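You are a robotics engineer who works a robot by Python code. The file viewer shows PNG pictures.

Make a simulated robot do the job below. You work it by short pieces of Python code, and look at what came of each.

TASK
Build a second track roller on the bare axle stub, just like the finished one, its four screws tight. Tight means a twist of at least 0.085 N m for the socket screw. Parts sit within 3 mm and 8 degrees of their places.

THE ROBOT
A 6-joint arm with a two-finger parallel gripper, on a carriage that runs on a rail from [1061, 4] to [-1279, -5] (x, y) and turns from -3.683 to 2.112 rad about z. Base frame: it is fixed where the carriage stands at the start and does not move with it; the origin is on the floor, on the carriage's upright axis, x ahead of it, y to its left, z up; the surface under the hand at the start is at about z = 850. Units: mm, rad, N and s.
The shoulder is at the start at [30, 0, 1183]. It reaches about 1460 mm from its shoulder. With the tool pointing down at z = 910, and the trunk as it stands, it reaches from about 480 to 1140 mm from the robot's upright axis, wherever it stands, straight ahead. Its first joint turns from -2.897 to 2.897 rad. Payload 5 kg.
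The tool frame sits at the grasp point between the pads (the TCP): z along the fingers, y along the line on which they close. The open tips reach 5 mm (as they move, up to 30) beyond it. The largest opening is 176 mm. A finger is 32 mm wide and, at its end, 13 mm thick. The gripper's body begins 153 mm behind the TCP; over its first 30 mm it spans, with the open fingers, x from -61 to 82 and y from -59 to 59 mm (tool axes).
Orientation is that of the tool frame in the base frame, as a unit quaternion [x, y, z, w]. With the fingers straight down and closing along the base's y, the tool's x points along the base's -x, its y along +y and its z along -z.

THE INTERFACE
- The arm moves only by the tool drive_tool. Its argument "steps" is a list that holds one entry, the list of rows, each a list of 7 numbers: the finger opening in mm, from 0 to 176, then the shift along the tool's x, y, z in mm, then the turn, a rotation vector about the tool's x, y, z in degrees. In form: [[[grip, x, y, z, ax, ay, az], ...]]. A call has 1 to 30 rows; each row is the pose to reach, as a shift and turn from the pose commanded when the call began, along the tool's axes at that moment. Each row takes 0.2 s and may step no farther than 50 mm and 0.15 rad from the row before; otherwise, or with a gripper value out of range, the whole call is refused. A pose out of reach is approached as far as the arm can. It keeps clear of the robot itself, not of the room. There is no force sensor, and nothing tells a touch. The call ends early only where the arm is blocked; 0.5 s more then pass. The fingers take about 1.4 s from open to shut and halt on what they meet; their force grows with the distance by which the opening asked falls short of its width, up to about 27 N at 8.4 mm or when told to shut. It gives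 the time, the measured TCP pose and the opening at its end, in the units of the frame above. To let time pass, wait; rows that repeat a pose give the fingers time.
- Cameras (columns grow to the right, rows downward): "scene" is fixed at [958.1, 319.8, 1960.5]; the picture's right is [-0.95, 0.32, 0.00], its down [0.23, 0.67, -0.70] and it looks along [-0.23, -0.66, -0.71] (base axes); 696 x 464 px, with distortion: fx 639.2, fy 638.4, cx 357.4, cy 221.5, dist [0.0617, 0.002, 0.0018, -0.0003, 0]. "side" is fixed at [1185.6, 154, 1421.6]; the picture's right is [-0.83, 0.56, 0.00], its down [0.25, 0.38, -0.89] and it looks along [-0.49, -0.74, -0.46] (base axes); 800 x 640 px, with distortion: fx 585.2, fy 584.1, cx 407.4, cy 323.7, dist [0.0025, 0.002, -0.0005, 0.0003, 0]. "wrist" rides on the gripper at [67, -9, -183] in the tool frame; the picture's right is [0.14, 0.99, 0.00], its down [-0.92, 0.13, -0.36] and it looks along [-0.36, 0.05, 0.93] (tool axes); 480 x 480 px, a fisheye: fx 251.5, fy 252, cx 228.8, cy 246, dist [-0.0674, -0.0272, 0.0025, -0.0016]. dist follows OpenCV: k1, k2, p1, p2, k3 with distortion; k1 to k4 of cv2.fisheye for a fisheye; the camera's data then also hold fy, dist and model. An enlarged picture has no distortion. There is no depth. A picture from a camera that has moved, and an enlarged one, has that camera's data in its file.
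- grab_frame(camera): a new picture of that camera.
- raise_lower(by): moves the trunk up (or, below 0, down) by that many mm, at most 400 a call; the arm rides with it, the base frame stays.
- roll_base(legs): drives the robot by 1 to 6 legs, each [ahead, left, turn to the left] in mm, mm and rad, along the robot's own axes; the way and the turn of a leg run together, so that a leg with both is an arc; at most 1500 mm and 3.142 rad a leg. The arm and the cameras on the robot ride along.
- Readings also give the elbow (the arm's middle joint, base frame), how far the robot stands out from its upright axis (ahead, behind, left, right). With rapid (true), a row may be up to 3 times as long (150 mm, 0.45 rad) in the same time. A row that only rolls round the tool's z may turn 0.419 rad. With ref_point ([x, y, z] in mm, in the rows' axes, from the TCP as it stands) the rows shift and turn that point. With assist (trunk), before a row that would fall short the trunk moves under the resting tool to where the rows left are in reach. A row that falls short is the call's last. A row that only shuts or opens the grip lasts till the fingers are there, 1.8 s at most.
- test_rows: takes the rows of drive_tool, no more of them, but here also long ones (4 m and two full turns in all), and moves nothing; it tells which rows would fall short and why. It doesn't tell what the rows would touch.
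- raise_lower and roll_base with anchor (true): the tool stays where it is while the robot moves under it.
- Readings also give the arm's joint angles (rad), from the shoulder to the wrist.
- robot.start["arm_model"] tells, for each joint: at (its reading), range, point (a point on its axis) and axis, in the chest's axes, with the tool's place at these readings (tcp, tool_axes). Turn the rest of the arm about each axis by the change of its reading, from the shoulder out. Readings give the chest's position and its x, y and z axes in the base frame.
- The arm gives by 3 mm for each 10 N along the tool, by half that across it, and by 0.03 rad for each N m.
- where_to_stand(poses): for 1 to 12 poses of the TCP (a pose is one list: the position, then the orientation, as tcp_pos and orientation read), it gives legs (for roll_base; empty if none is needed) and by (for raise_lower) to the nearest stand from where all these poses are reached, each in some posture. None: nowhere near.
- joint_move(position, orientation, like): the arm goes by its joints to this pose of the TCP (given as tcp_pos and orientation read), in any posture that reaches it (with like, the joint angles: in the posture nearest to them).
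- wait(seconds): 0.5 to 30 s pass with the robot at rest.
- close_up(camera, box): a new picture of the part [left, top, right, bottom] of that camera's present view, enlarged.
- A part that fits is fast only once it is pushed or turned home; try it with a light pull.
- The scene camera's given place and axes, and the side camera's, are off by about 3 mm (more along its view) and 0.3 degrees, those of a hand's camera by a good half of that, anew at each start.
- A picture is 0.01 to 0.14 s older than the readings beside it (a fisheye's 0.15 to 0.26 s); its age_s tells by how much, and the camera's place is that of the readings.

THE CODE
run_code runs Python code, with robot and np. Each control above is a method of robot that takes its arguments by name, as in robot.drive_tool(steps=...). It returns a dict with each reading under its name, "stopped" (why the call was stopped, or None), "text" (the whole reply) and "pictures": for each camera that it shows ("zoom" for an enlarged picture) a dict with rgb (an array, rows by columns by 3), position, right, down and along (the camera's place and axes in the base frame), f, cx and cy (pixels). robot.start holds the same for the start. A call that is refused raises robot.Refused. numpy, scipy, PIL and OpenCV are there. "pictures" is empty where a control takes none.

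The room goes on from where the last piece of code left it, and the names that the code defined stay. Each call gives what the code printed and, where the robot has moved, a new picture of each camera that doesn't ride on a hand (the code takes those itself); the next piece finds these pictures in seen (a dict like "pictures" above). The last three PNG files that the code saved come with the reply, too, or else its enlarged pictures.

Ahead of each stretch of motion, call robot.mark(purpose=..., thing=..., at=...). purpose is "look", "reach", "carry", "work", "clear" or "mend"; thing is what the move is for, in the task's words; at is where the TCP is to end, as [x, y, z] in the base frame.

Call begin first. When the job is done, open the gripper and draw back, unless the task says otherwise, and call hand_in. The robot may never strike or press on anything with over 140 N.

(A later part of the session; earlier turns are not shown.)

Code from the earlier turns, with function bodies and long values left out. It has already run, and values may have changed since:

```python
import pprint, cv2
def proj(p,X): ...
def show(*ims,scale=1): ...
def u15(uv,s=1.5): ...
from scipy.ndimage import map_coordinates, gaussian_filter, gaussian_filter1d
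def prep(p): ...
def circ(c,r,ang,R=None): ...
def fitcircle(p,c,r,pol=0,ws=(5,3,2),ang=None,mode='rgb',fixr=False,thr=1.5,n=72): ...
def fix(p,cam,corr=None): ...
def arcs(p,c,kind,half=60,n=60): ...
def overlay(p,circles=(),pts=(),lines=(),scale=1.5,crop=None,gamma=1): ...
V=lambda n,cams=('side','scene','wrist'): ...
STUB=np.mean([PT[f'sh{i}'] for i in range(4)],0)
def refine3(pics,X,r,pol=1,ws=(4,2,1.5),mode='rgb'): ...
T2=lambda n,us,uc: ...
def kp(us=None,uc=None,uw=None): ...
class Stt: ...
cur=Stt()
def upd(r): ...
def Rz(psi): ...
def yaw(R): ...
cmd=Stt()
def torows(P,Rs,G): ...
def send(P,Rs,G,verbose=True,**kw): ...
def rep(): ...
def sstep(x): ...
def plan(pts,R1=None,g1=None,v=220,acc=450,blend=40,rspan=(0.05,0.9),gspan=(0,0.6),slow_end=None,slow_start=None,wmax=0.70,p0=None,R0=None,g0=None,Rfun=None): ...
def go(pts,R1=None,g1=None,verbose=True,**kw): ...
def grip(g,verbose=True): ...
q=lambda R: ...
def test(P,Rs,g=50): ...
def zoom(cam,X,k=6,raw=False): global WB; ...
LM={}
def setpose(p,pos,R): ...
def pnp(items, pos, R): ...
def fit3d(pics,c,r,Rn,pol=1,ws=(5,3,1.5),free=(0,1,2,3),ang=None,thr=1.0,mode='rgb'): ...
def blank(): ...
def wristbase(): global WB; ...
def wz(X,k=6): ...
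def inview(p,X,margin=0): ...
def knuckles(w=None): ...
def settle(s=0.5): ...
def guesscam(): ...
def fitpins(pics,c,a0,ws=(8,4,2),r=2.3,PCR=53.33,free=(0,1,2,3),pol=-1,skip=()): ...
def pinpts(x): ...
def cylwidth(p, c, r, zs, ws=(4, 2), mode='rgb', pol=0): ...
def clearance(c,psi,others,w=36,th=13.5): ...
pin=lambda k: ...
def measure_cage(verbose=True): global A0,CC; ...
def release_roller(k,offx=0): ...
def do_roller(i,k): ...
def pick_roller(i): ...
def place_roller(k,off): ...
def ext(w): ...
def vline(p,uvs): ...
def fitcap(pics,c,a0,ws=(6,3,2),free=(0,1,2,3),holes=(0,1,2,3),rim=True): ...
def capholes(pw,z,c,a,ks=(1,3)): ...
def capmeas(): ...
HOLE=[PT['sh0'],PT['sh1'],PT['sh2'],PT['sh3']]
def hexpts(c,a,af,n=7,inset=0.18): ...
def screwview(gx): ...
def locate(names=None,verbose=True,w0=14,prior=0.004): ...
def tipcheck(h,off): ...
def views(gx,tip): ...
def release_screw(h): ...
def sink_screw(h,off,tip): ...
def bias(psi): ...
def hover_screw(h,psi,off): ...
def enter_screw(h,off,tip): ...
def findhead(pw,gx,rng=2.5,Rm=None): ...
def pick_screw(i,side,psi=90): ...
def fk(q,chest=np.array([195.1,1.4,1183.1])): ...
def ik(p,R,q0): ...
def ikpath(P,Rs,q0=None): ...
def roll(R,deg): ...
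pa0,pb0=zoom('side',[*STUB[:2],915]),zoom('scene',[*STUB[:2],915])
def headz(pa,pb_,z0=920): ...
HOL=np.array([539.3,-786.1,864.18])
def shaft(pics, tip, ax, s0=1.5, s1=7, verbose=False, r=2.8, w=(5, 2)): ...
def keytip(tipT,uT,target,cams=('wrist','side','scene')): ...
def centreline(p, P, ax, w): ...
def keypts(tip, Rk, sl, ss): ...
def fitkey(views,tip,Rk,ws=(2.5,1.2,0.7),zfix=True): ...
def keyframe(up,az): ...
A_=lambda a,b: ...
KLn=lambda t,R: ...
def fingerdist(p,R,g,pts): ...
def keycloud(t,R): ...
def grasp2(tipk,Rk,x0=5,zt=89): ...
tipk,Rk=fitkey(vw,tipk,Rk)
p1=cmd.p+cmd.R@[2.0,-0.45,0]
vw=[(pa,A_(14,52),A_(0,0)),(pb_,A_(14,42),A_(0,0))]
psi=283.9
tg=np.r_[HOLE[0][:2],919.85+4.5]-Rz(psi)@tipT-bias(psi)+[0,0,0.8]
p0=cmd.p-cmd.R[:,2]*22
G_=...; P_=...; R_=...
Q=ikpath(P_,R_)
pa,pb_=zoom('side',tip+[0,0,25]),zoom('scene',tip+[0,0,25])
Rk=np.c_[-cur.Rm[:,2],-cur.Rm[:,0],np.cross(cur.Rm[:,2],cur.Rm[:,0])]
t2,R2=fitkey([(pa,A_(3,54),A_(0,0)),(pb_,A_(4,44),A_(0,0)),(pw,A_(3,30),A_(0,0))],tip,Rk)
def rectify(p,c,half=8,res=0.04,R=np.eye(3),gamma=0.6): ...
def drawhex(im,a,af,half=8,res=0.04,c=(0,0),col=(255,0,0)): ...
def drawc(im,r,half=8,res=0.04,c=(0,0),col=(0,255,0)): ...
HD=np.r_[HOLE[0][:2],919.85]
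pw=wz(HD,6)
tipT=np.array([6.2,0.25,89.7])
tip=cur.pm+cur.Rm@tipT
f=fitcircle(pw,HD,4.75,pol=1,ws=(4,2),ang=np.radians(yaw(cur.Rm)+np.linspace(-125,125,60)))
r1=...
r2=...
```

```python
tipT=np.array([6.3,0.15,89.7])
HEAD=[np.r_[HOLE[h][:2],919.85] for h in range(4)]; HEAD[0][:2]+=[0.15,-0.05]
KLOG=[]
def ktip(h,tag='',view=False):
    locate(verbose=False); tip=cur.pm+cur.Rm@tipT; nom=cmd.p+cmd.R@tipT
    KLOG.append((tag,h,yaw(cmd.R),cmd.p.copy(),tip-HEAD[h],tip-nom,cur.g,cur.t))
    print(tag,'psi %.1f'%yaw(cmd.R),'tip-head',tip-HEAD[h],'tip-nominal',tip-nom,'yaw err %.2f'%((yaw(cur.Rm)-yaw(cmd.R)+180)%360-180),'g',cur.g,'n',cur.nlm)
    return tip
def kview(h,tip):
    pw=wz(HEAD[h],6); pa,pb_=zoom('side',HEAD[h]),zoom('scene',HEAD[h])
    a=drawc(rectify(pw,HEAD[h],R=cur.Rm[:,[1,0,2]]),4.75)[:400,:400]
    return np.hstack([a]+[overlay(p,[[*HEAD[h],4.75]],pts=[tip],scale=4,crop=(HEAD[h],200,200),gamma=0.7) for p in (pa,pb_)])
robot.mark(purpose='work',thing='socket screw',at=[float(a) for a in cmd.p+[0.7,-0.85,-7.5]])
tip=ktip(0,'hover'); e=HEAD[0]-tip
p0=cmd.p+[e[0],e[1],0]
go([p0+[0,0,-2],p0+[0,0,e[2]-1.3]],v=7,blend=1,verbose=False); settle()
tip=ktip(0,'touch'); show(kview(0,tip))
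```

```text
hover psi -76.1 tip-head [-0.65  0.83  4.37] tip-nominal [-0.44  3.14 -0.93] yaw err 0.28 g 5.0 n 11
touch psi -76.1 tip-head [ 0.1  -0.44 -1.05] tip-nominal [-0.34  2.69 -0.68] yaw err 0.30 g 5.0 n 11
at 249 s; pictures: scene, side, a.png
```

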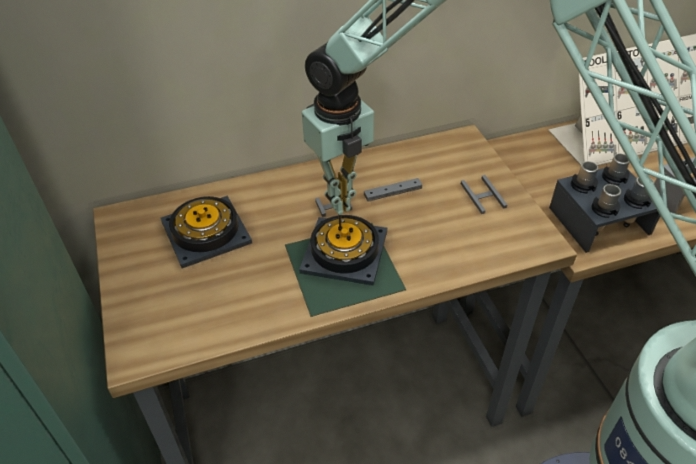

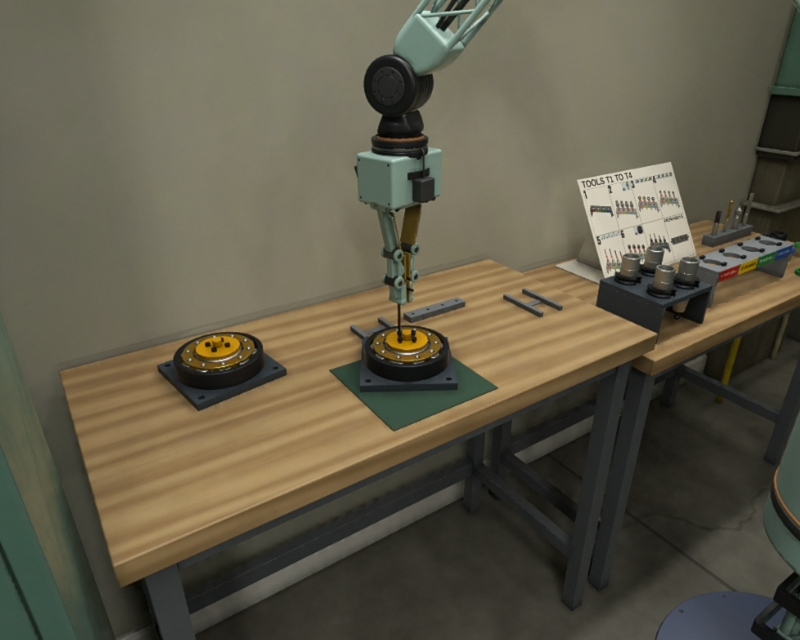

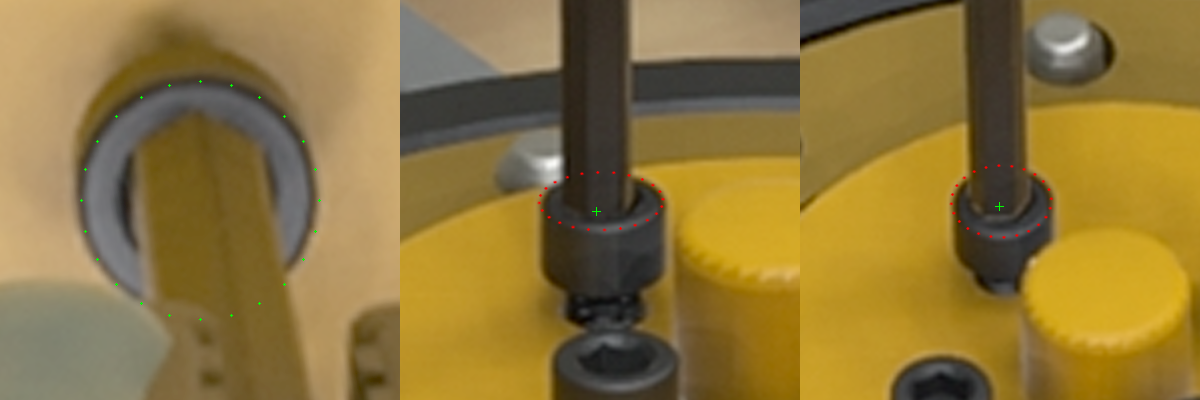

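```python
p0=cmd.p+[-0.05,0.5,0]
send([p0+[0,0,-0.2],p0+[0,0,-1.0],p0+[0,0,-2.0]],[cmd.R]*3,[0]*3,verbose=False); settle()
tip=ktip(0,'press'); show(kview(0,tip))
```

```text
press psi -76.1 tip-head [ 0.06  0.37 -3.26] tip-nominal [-0.33  3.01 -0.88] yaw err 0.30 g 5.0 n 12
at 250 s; pictures: scene, side, a.png
```

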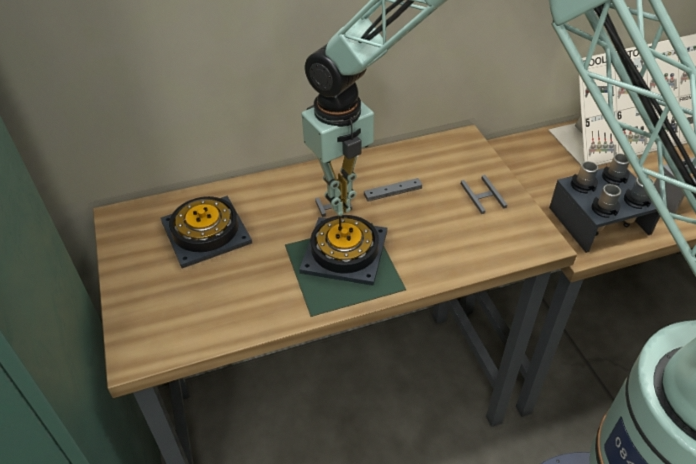

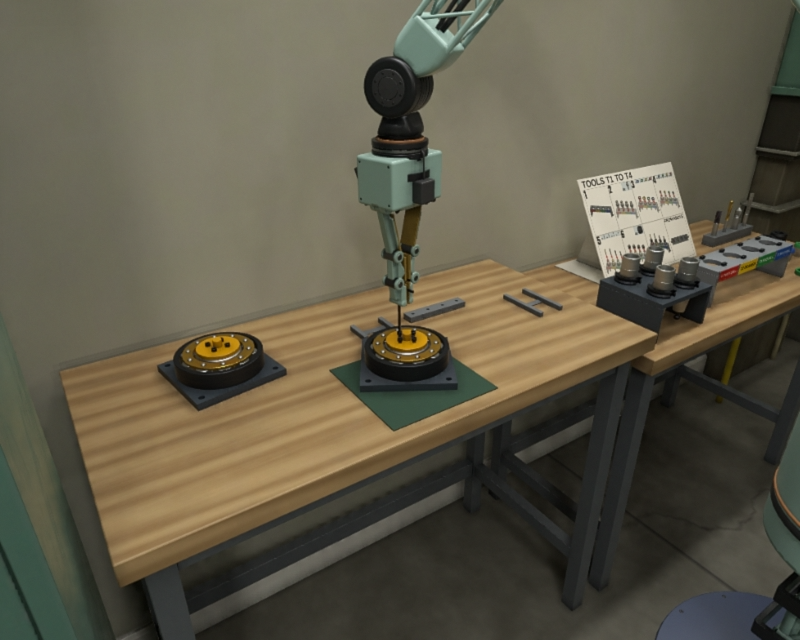

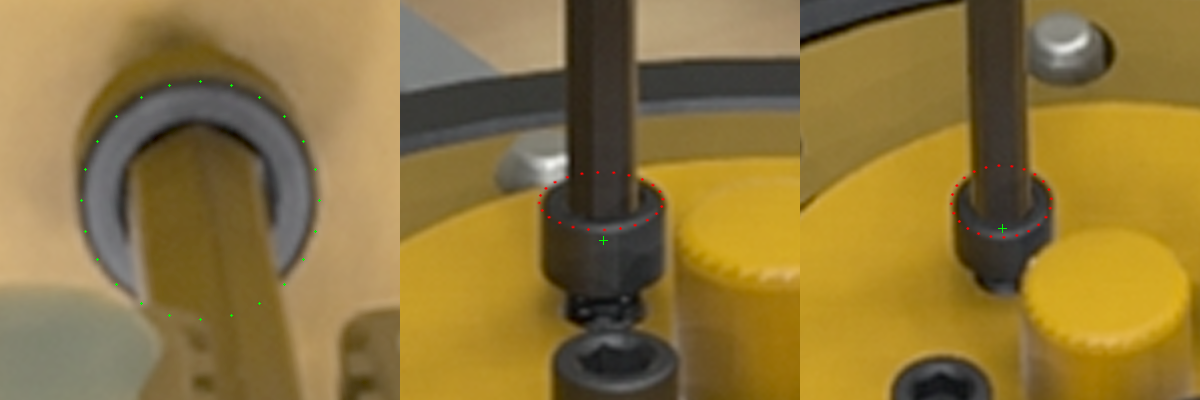

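```python
AX=np.array([4.9,0.05,0.])
def profile(total,vmax=22,acc=9,endv=None):
    tot=abs(total); n=1
    while True:
        v=np.minimum(vmax,np.minimum(acc*(np.arange(n)+1),acc*(n-np.arange(n))))
        if v.sum()>=tot: break
        n+=1
    return np.sign(total)*np.cumsum(v*tot/v.sum())
def turnrows(ang,dz=None,dxy=None):
    c=cmd.p+cmd.R@AX; P=[];Rs=[]
    for i,a in enumerate(ang):
        R=roll(cmd.R,a); p=c-R@AX
        if dz is not None: p=p+[0,0,dz[i]]
        if dxy is not None: p=p+[*dxy[i],0]
        P.append(p); Rs.append(R)
    return P,Rs,[0.]*len(P)
def turn(deg,dz=0,vmax=22,acc=9):
    ang=profile(deg,vmax,acc); P,Rs,G=turnrows(ang,dz*ang/deg)
    big=np.abs(np.diff(np.r_[0,ang])).max()>8.5
    return send(P,Rs,G,verbose=False,**({'rapid':True} if big else {}))
def gap(h,ref=None):
    # height of a head from its near upper and lower outline in the fixed cameras
    pa,pb_=zoom('side',HEAD[h]),zoom('scene',HEAD[h]); z=HEAD[h][2]; out=[]
    for p in (pa,pb_):
        a0=np.arctan2(p['position'][1]-HEAD[h][1],p['position'][0]-HEAD[h][0])
        zs=np.arange(z-2.0,z+1.0,0.02); ang=a0+np.pi+np.radians(np.r_[np.linspace(-68,-42,8),np.linspace(42,68,8)])
        g=prep(p).mean(-1); S=lambda P:(lambda uv:map_coordinates(g,[uv[:,1],uv[:,0]],order=1))(proj(p,P))
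        sc=[(S(circ([*HOLE[h][:2],zz+0.25],4.63,ang))-S(circ([*HOLE[h][:2],zz-0.25],4.63,ang))).mean() for zz in zs]
        out.append(zs[int(np.argmax(sc))])
    return np.array(out)
print('head z',gap(0))
send([cmd.p+[0,-0.15,-0.7],cmd.p+[0,-0.25,-1.4]],[cmd.R]*2,[0]*2,verbose=False); settle(); tip=ktip(0,'seat'); print('head z',gap(0)); v1=kview(0,tip)
turn(120,-0.33); settle(); tip=ktip(0,'120'); print('head z',gap(0)); v2=kview(0,tip)
show(np.vstack([v1,v2]))
```

```text
head z [919.87 919.91]
seat psi -76.1 tip-head [-0.05 -0.15 -4.12] tip-nominal [-0.44  2.73 -0.35] yaw err 0.31 g 5.0 n 12
head z [919.87 919.89]
120 psi 163.9 tip-head [-0.55  0.17 -4.56] tip-nominal [ 0.61  1.19 -0.46] yaw err -0.08 g 5.0 n 12
head z [919.61 919.61]
at 254 s; pictures: scene, side, a.png
```

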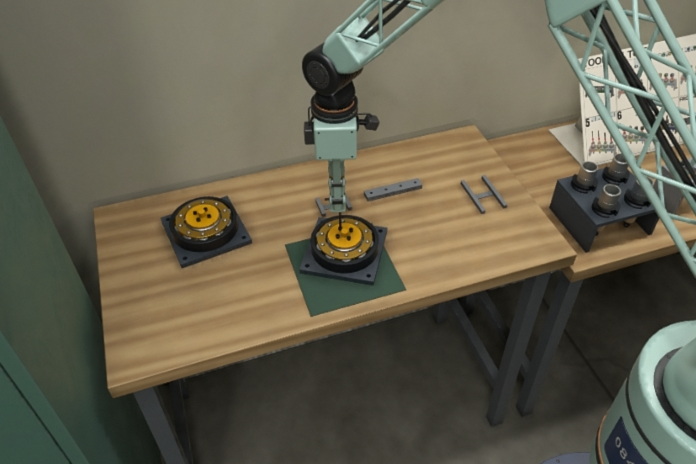

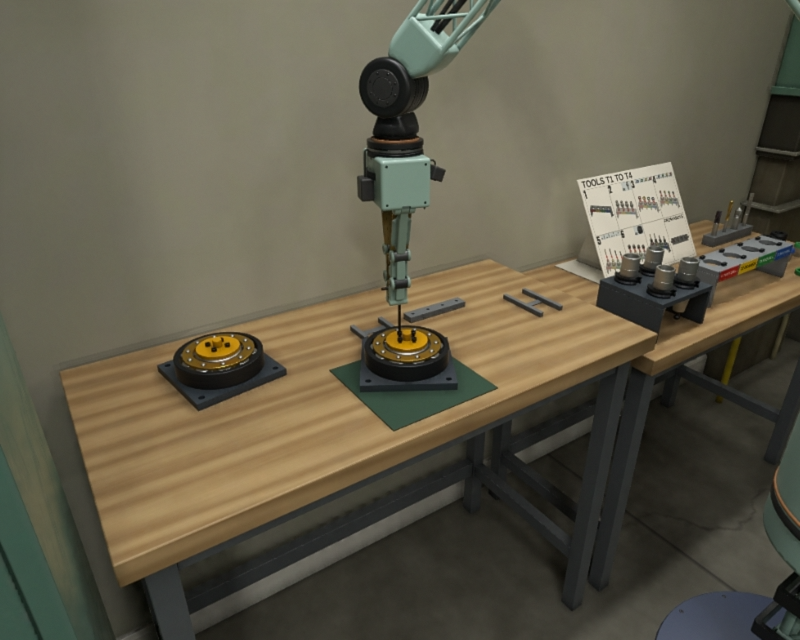

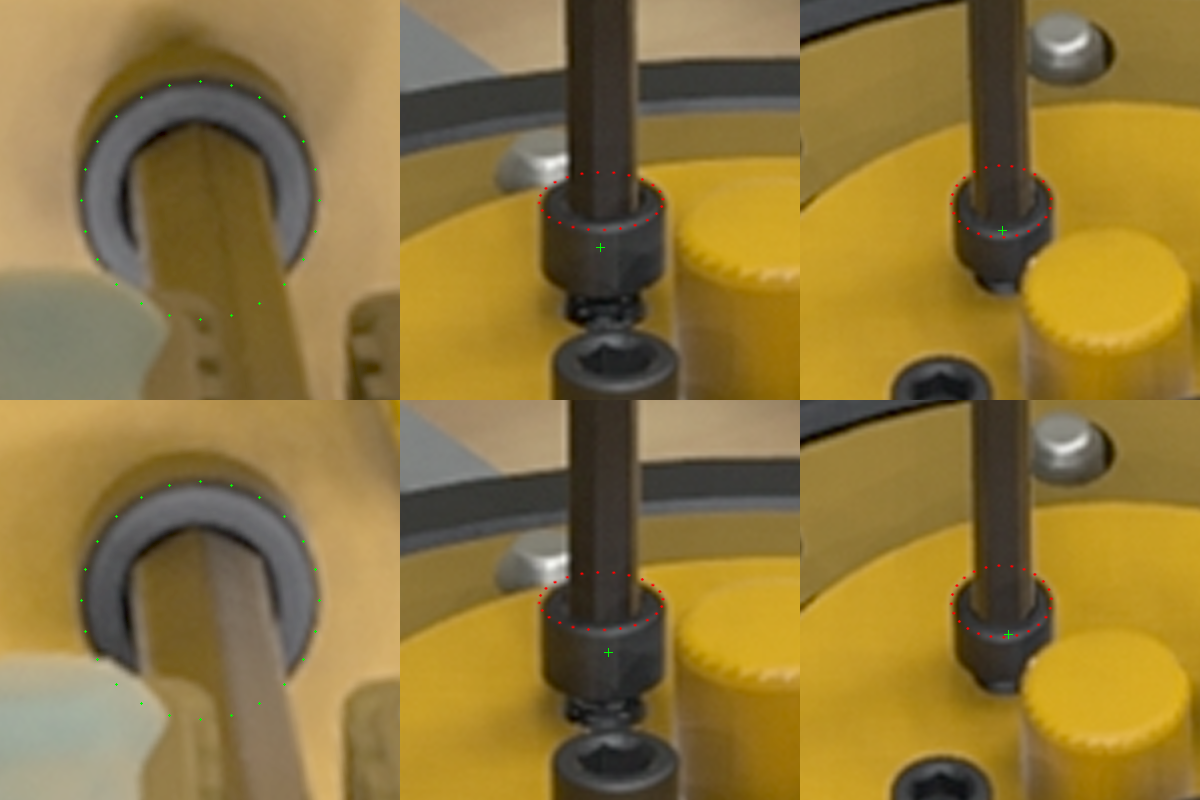

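```python
turn(180,-0.5); settle(); tip=ktip(0,'300'); print('head z',gap(0)); v1=kview(0,tip)
def keyinhand(verbose=True):
    # the key's shaft as the hand camera sees it, when it hangs free
    tip=cur.pm+cur.Rm@tipT; pw=wz(tip,6); pa,pb_=zoom('side',tip+[0,0,25]),zoom('scene',tip+[0,0,25])
    Rk=np.c_[-cur.Rm[:,2],-cur.Rm[:,0],np.cross(cur.Rm[:,2],cur.Rm[:,0])]
    t2,R2=fitkey([(pa,A_(6,54),A_(0,0)),(pb_,A_(8,40),A_(0,0)),(pw,A_(3,30),A_(0,0))],tip,Rk)
    print('key in tool: tip',cur.Rm.T@(t2-cur.pm),'axis deg',np.degrees(cur.Rm.T@-R2[:,0])[:2])
    return drawhex(rectify(pw,tip,R=cur.Rm[:,[1,0,2]]),90,5.0)[:400,:400]
def windback(deg,lift=6.5):
    # straight up out of the socket, then back round the key's axis
    ang=profile(-deg,24,12); a=np.r_[0,0,ang]; dz=np.r_[0.45*lift,0.95*lift,np.full(len(ang),lift)]
    P,Rs,G=turnrows(a,dz); send(P,Rs,G,verbose=False,rapid=True)
windback(300,7.0); settle(); HEAD[0][2]=gap(0).mean()-0.0; tip=ktip(0,'back'); print('head z',gap(0)); v2=kview(0,tip); v3=keyinhand()
show(np.vstack([v1,v2]),v3)
```

```text
300 psi -16.1 tip-head [ 0.13 -0.36 -5.15] tip-nominal [-1.34  1.63 -0.55] yaw err 0.02 g 5.0 n 12
head z [919.07 919.09]
back psi -76.1 tip-head [-0.03 -0.15  1.61] tip-nominal [-0.42  2.74 -1.56] yaw err -0.07 g 5.0 n 11
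head z [919.08 919.08]
key fit: n [(39, 0), (27, 0), (20, 0)] med 0.035 tip [ 665.9  -644.46  920.69] up [0.9 1.1] short az 103.8
key in tool: tip [ 6.42  0.51 89.7 ] axis deg [1.14 0.67]
at 262 s; pictures: scene, side, a.png, b.png
```

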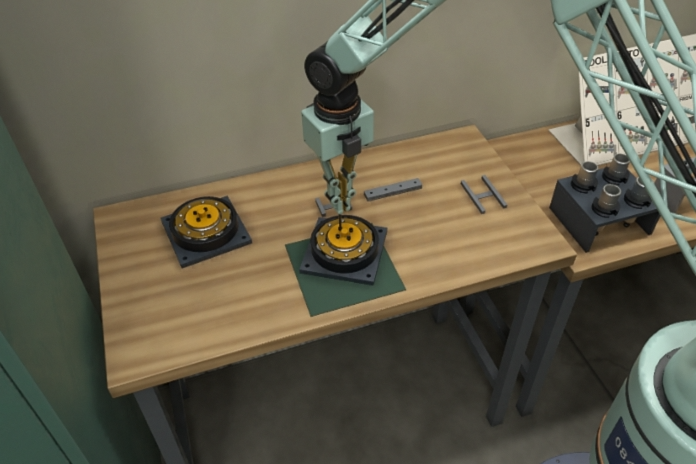

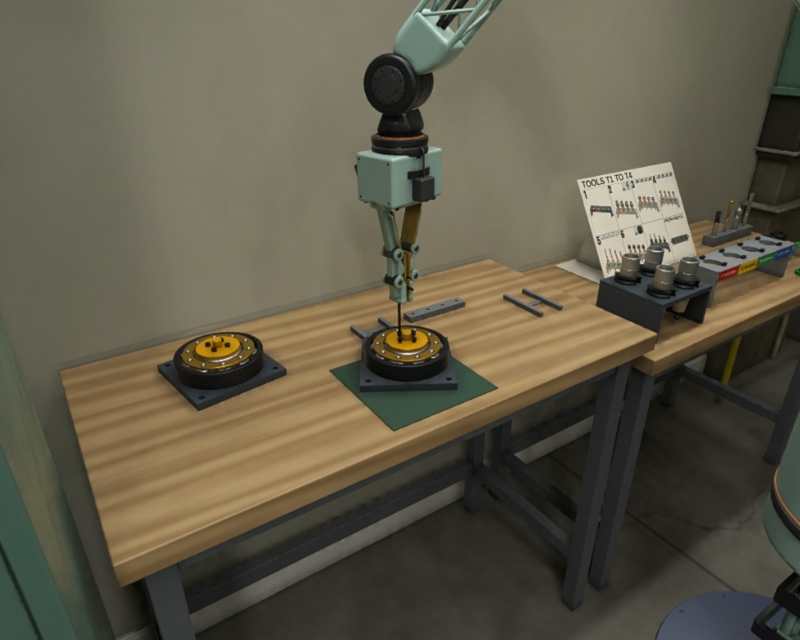

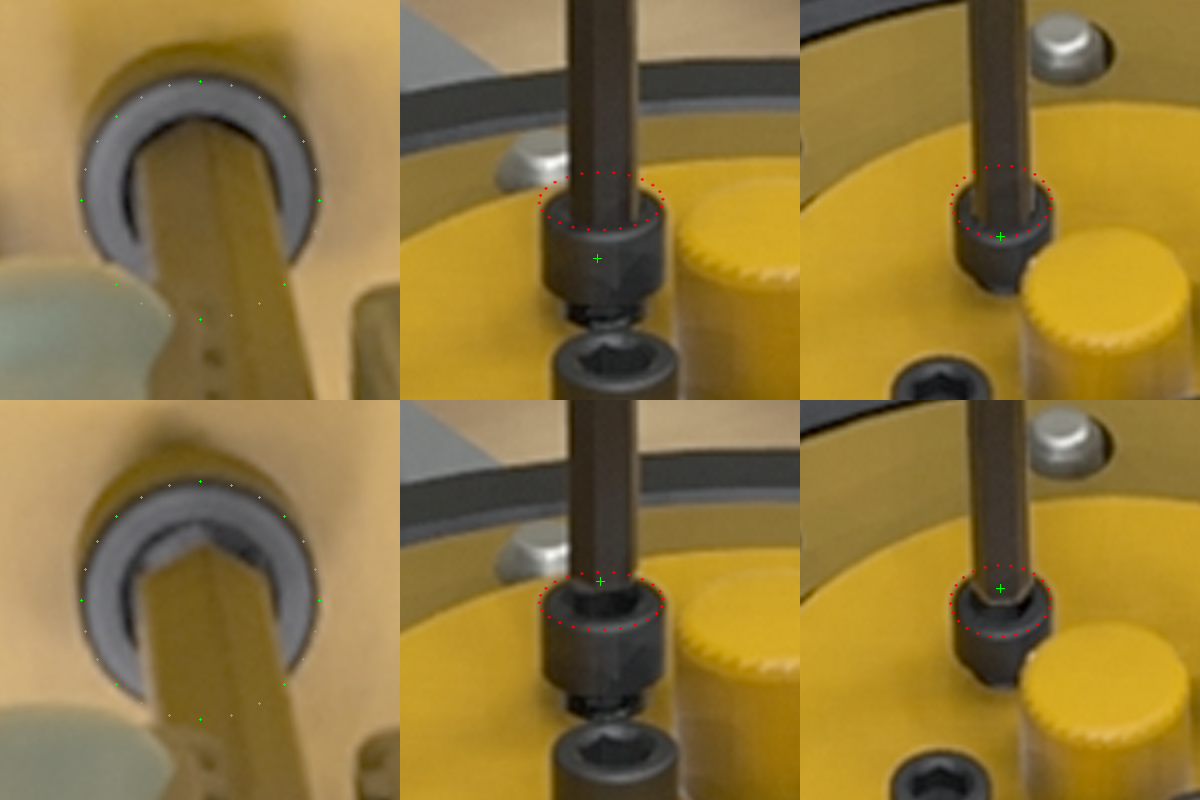

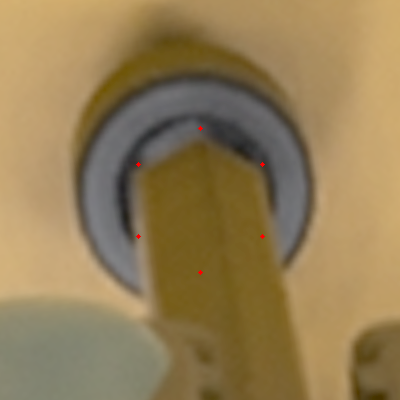

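```python
SEAT=915.87
def insert(h,tip):
    e=HEAD[h]-tip; c=0.85*e[:2] if np.linalg.norm(e[:2])>0.25 else np.zeros(2)
    if np.linalg.norm(e[:2])>0.9:
        send([cmd.p+[c[0],c[1],min(0,e[2]+1.0)]],[cmd.R],[0],verbose=False); settle(); tip=ktip(h,' re-aim')
        e=HEAD[h]-tip; c=0.85*e[:2] if np.linalg.norm(e[:2])>0.25 else np.zeros(2)
    dz=e[2]-2.9; p0=cmd.p+[c[0],c[1],0]; n=max(2,int(np.ceil(-dz/1.7)))
    send([p0+[0,0,dz*(k+0.6)/(n+0.6)] for k in range(n+1)],[cmd.R]*(n+1),[0]*(n+1),verbose=False); settle(); tip=ktip(h,' in')
    for it in range(4):
        if tip[2]<HEAD[h][2]-1.7: return tip
        e=HEAD[h]-tip; p0=cmd.p+[1.3*e[0],1.3*e[1],0]
        send([p0,p0],[roll(cmd.R,0)]*2,[0]*2,verbose=False); settle(); tip=ktip(h,' ease')
    raise AssertionError('not in')
def stroke(h,tip,deg,vmax=22):
    e=HEAD[h]-tip; ang=profile(deg,vmax,9); a=np.r_[0,ang]
    d0=(e[2]-4.1-0.45); dz=np.r_[d0*0.7,d0-ang/360.]
    P,Rs,G=turnrows(a,dz); send(P,Rs,G,verbose=False,rapid=True); settle()
    z0=HEAD[h][2]; HEAD[h][2]=z0-deg/360.; z=gap(h); HEAD[h][2]=z.mean(); tip=ktip(h,'stroke'); print('   head',z,'sank %.2f'%(z0-z.mean()),'left deg %.0f'%((z.mean()-SEAT)*360))
    return tip,z0-z.mean()
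def rundown(h,tip,n):
    for k in range(n):
        tip=insert(h,tip); tip,s=stroke(h,tip,300); assert 0.65<s<1.0
        windback(300,7.0); settle(); tip=ktip(h,'back')
    return tip
try: tip=rundown(0,tip,3)
except AssertionError as ex: print('check failed',ex)
tip=ktip(0,'now'); show(kview(0,tip),keyinhand())
```

```text
in psi -76.1 tip-head [ 0.1  -0.3  -3.13] tip-nominal [-0.3   2.58 -1.79] yaw err 0.41 g 5.0 n 12
stroke psi -16.1 tip-head [ 0.51 -0.48 -4.25] tip-nominal [-0.96  1.51 -1.51] yaw err 0.57 g 5.0 n 12
   head [918.17 918.29] sank 0.85 left deg 848
back psi -76.1 tip-head [ 0.33 -1.    2.59] tip-nominal [-0.07  1.89 -1.67] yaw err 0.01 g 5.0 n 11
 re-aim psi -76.1 tip-head [-0.5   0.45  1.84] tip-nominal [-0.62  2.49 -0.83] yaw err -0.07 g 5.0 n 12
 in psi -76.1 tip-head [ 0.04 -0.41 -3.35] tip-nominal [-0.5   2.01 -1.27] yaw err -0.04 g 5.0 n 12
stroke psi -16.1 tip-head [ 0.76 -0.35 -4.27] tip-nominal [-0.86  1.17 -1.  ] yaw err 0.81 g 5.0 n 11
   head [917.33 917.43] sank 0.84 left deg 545
back psi -76.1 tip-head [ 0.43 -0.68  2.8 ] tip-nominal [-0.11  1.74 -0.93] yaw err -0.03 g 5.0 n 11
 in psi -76.1 tip-head [ 0.13  0.02 -3.65] tip-nominal [-0.05  1.86 -1.68] yaw err 0.38 g 5.0 n 11
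stroke psi -16.1 tip-head [-0.33  0.33 -4.29] tip-nominal [-1.58  1.27 -1.42] yaw err 0.46 g 5.0 n 11
   head [916.51 916.59] sank 0.83 left deg 245
back psi -76.1 tip-head [0.09 0.25 3.18] tip-nominal [-0.09  2.1  -0.96] yaw err -0.22 g 5.0 n 11
now psi -76.1 tip-head [0.09 0.25 3.18] tip-nominal [-0.08  2.09 -0.95] yaw err -0.22 g 5.0 n 11
key fit: n [(45, 0), (22, 0), (21, 0)] med 0.029 tip [ 666.2  -644.77  919.73] up [0.52 1.68] short az 103.7
key in tool: tip [ 7.14  0.5  89.7 ] axis deg [1.59 0.71]
at 297 s; pictures: scene, side, a.png, b.png
```

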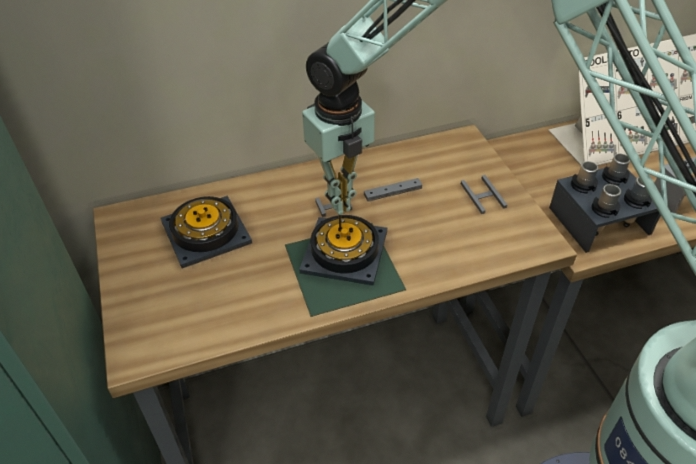

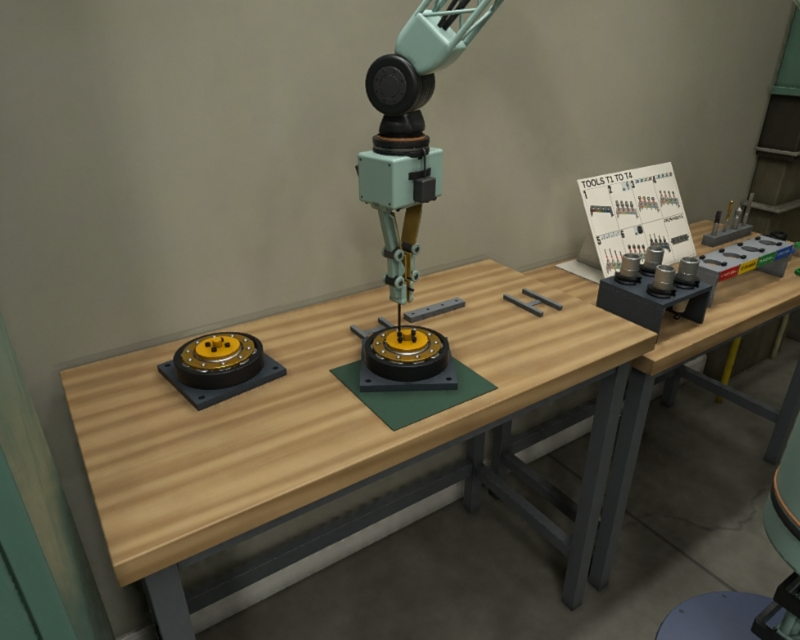

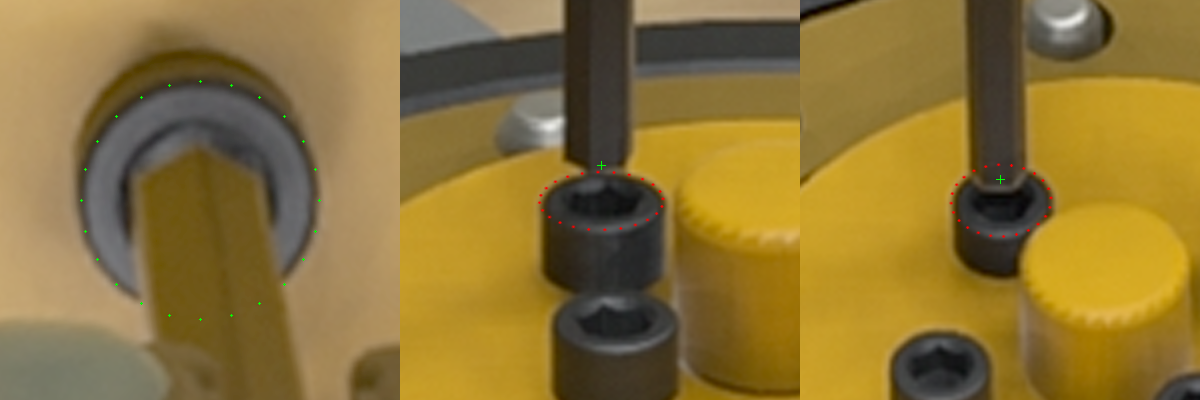

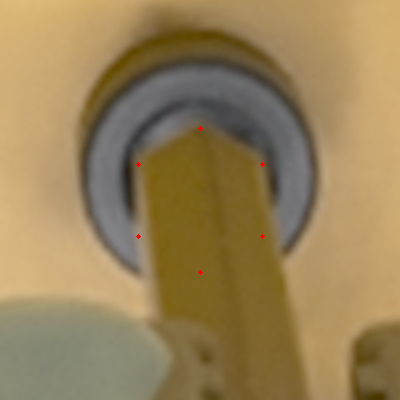

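```python
def tipx(verbose=True):
    # place of the free key's tip along the tool's x, from the roof-shaped outline of its end
    tip=cur.pm+cur.Rm@tipT; pw=wz(tip,6); im=prep(pw); ch=(im[...,0]-im[...,2])/(im.sum(-1)/3+15)
    ys=np.r_[np.linspace(-1.9,-0.4,8),np.linspace(0.4,1.9,8)]; xs=2.89-np.abs(ys)*0.577; D=np.arange(-1.5,1.5,0.02)
    S=lambda dx:(lambda uv:map_coordinates(ch,[uv[:,1],uv[:,0]],order=1))(proj(pw,tip+np.outer(xs+dx,cur.Rm[:,0])+np.outer(ys,cur.Rm[:,1]))).mean()
    sc=np.array([S(d-0.25)-S(d+0.25) for d in D]); i=int(np.argmax(sc))
    if verbose: print('  tip dx %.2f score %.2f'%(D[i],sc[i]))
    return D[i],sc[i]
def retip():
    global tipT,AX
    d,sc=tipx()
    if sc>0.1 and abs(d)<1.3:
        tipT=tipT+[d+0.15,0,0]; AX=np.array([tipT[0]-1.4,0.05,0])
    return cur.pm+cur.Rm@tipT
tip=retip(); print(tipT,tip-HEAD[0])
def state(h,tag=''):
    z=gap(h); HEAD[h][2]=z.mean(); tip=ktip(h,tag); print('   head',z,'left deg %.0f'%((z.mean()-SEAT)*360),'q7',cur.q[6]); return tip
def shortview():
    X=cur.pm+cur.Rm@[-22,0,-3]; pa,pb_=zoom('side',X),zoom('scene',X); L=[cur.pm+cur.Rm@[x,0,-3] for x in (-16,-26.5)]
    return np.hstack([overlay(p,lines=[L],scale=3,crop=(X,200,170),gamma=0.7) for p in (pa,pb_)])
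try:
    tip=insert(0,tip); tip,s=stroke(0,tip,205)
except AssertionError as ex: print('check failed',ex)
show(kview(0,tip),shortview())
```

```text
tip dx 0.22 score 0.59
[ 6.67  0.15 89.7 ] [ 0.18 -0.11  3.18]
 in psi -76.1 tip-head [-0.13  0.06 -3.11] tip-nominal [-0.39  2.26 -1.16] yaw err 0.32 g 5.0 n 11
stroke psi 78.9 tip-head [ 0.25  0.64 -4.19] tip-nominal [-0.14  0.1  -0.8 ] yaw err 0.42 g 5.0 n 12
   head [915.94 916.04] sank 0.56 left deg 43
at 302 s; pictures: scene, side, a.png, b.png
```

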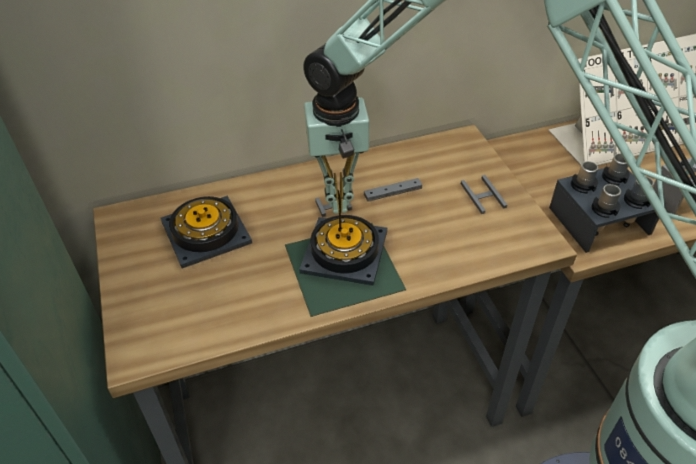

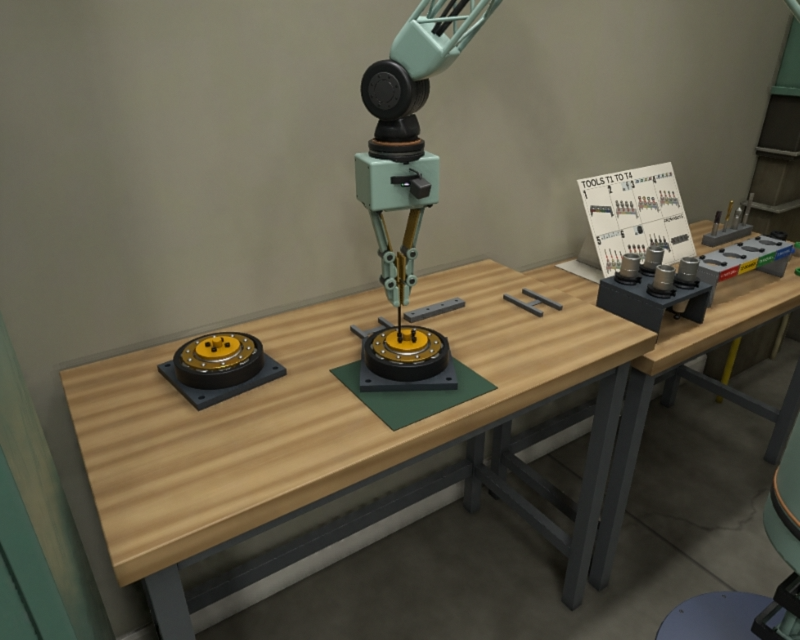

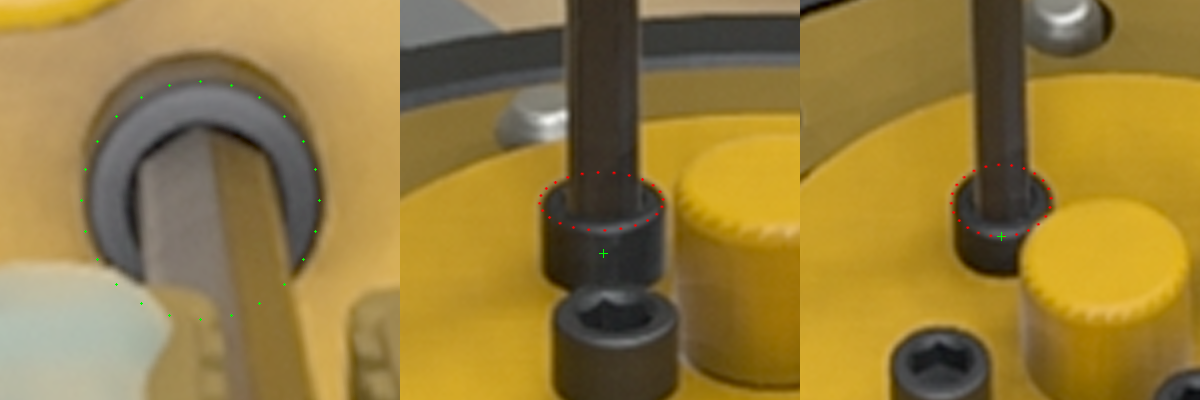

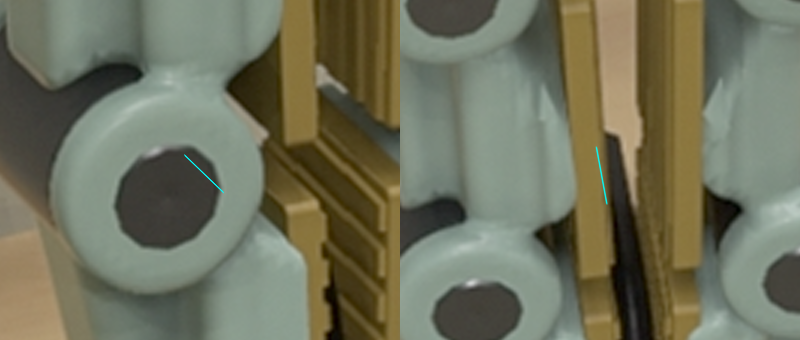

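```python
def yawerr(): return (yaw(cur.Rm)-yaw(cmd.R)+180)%360-180
def nip(h,deg):
    n=max(1,int(np.ceil(deg/5))); ang=np.arange(1,n+1)*deg/n
    P,Rs,G=turnrows(ang,-ang/360); send(P,Rs,G,verbose=False); settle(); return state(h,'nip')
for d in (15,10,8,8,8,8):
    tip=nip(0,d)
    if cur.g>=5.2 or yawerr()>1.1: break
show(kview(0,tip),wz(cur.pm+cur.Rm@[-8,0,-3],6)['rgb'])
```

```text
nip psi 63.9 tip-head [ 0.32  0.54 -4.32] tip-nominal [-0.41  0.14 -0.93] yaw err 0.26 g 5.0 n 10
   head [915.89 915.99] left deg 25 q7 1.047
nip psi 53.9 tip-head [ 0.55  0.4  -4.29] tip-nominal [-0.38  0.14 -0.88] yaw err 0.38 g 5.0 n 10
   head [915.88 915.98] left deg 22 q7 1.22
nip psi 45.9 tip-head [ 0.56  0.37 -4.23] tip-nominal [-0.51  0.26 -0.85] yaw err 0.48 g 5.0 n 10
   head [915.83 915.93] left deg 4 q7 1.354
nip psi 37.9 tip-head [ 0.48  0.32 -4.26] tip-nominal [-0.72  0.36 -0.87] yaw err 0.45 g 5.0 n 11
   head [915.82 915.92] left deg 0 q7 1.492
nip psi 29.9 tip-head [ 0.59  0.17 -4.31] tip-nominal [-0.7   0.38 -0.91] yaw err 0.24 g 5.0 n 11
   head [915.81 915.91] left deg -3 q7 1.642
nip psi 21.9 tip-head [ 0.53  0.31 -4.25] tip-nominal [-0.83  0.7  -0.8 ] yaw err 0.35 g 5.0 n 10
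   head [915.82 915.94] left deg 4 q7 1.784
at 310 s; pictures: scene, side, a.png, b.png
```

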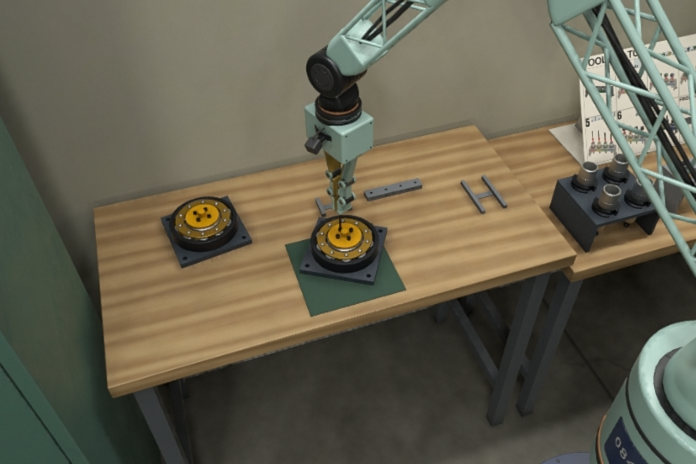

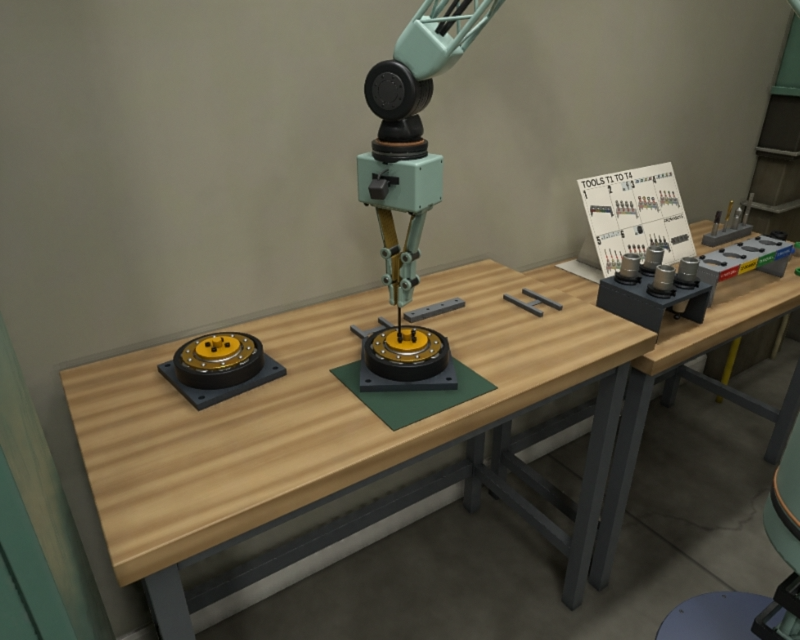

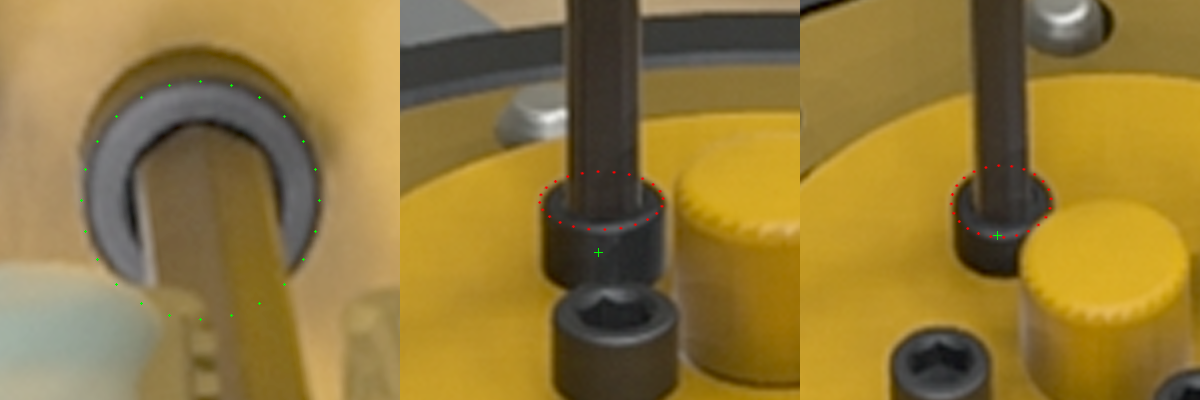

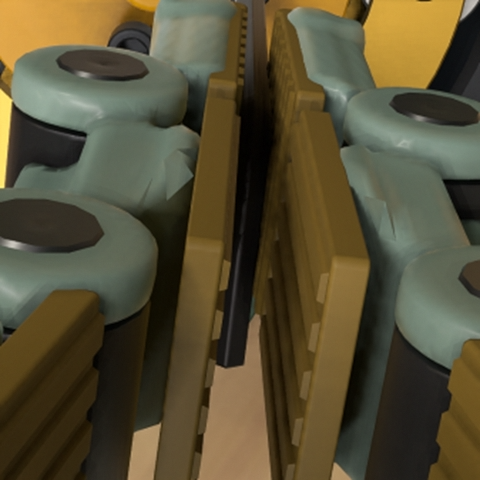

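```python
import inspect
print(cmd.p,yaw(cmd.R),cur.p,cur.q,cur.g)
```

```text
[ 661.37 -646.86 1002.14] 21.89999999999991 [ 662.6 -647.4 1001.2] [0.977, 0.674, 0.0, 1.758, -0.005, 0.709, 1.784] 5.0
at 310 s; pictures: none, as the robot has not moved
```

```python
robot.mark(purpose='work',thing='socket screw',at=[float(x) for x in cmd.p])
a=wz(cur.pm+cur.Rm@[-8,0,-3],6)['rgb']
tip=nip(0,10)
b=wz(cur.pm+cur.Rm@[-8,0,-3],6)['rgb']
from PIL import Image
Image.fromarray(np.hstack([a,b])).save('k.png')
Image.fromarray(kview(0,tip)).save('k2.png')
```

```text
nip psi 11.9 tip-head [ 0.43  0.38 -4.25] tip-nominal [-0.99  1.01 -0.79] yaw err 0.45 g 5.1 n 9
   head [915.8  915.92] left deg -3 q7 1.953
at 312 s; pictures: scene, side, k.png, k2.png
```

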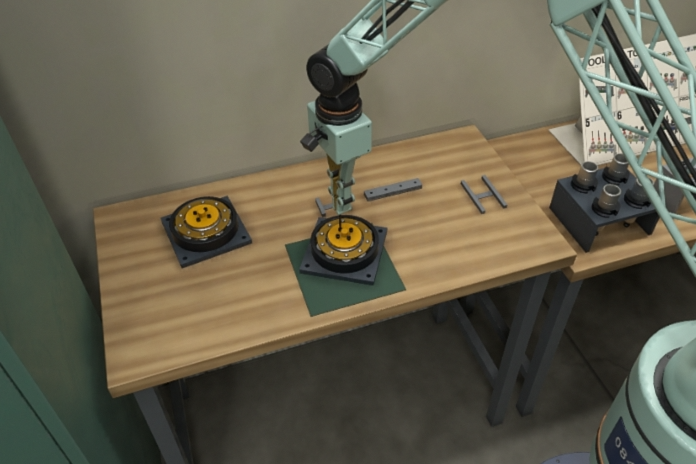

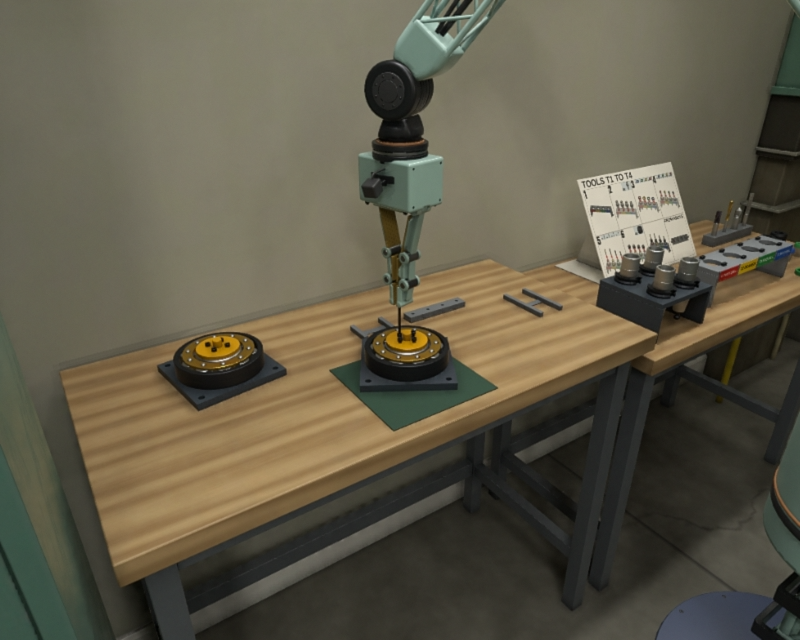

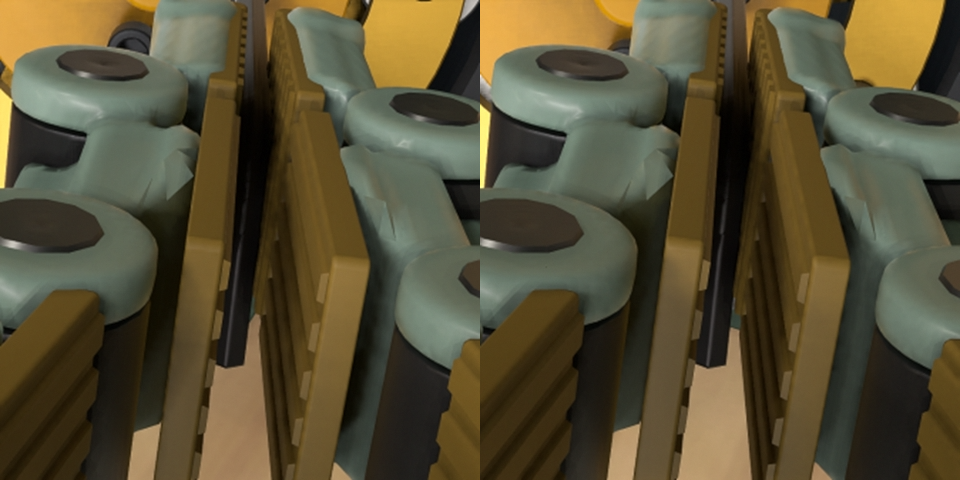

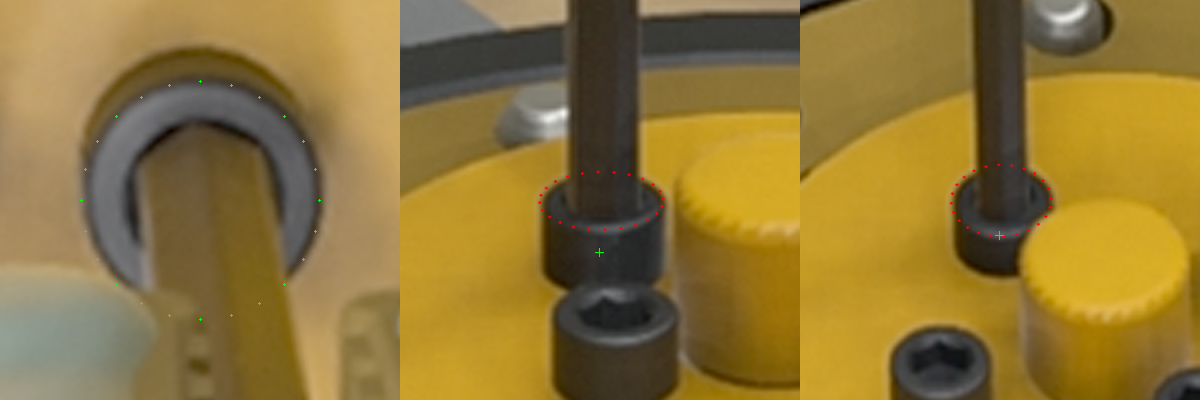

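```python
tip=nip(0,6)
c=wz(cur.pm+cur.Rm@[-8,0,-3],6)['rgb']
Image.fromarray(np.hstack([a,b,c])[200:480]).save('k.png')
Image.fromarray(kview(0,tip)).save('k2.png')
```

```text
nip psi 5.9 tip-head [ 0.48  0.27 -4.21] tip-nominal [-0.95  1.04 -0.75] yaw err 0.40 g 5.1 n 10
   head [915.8 915.9] left deg -7 q7 2.056
at 313 s; pictures: scene, side, k.png, k2.png
```

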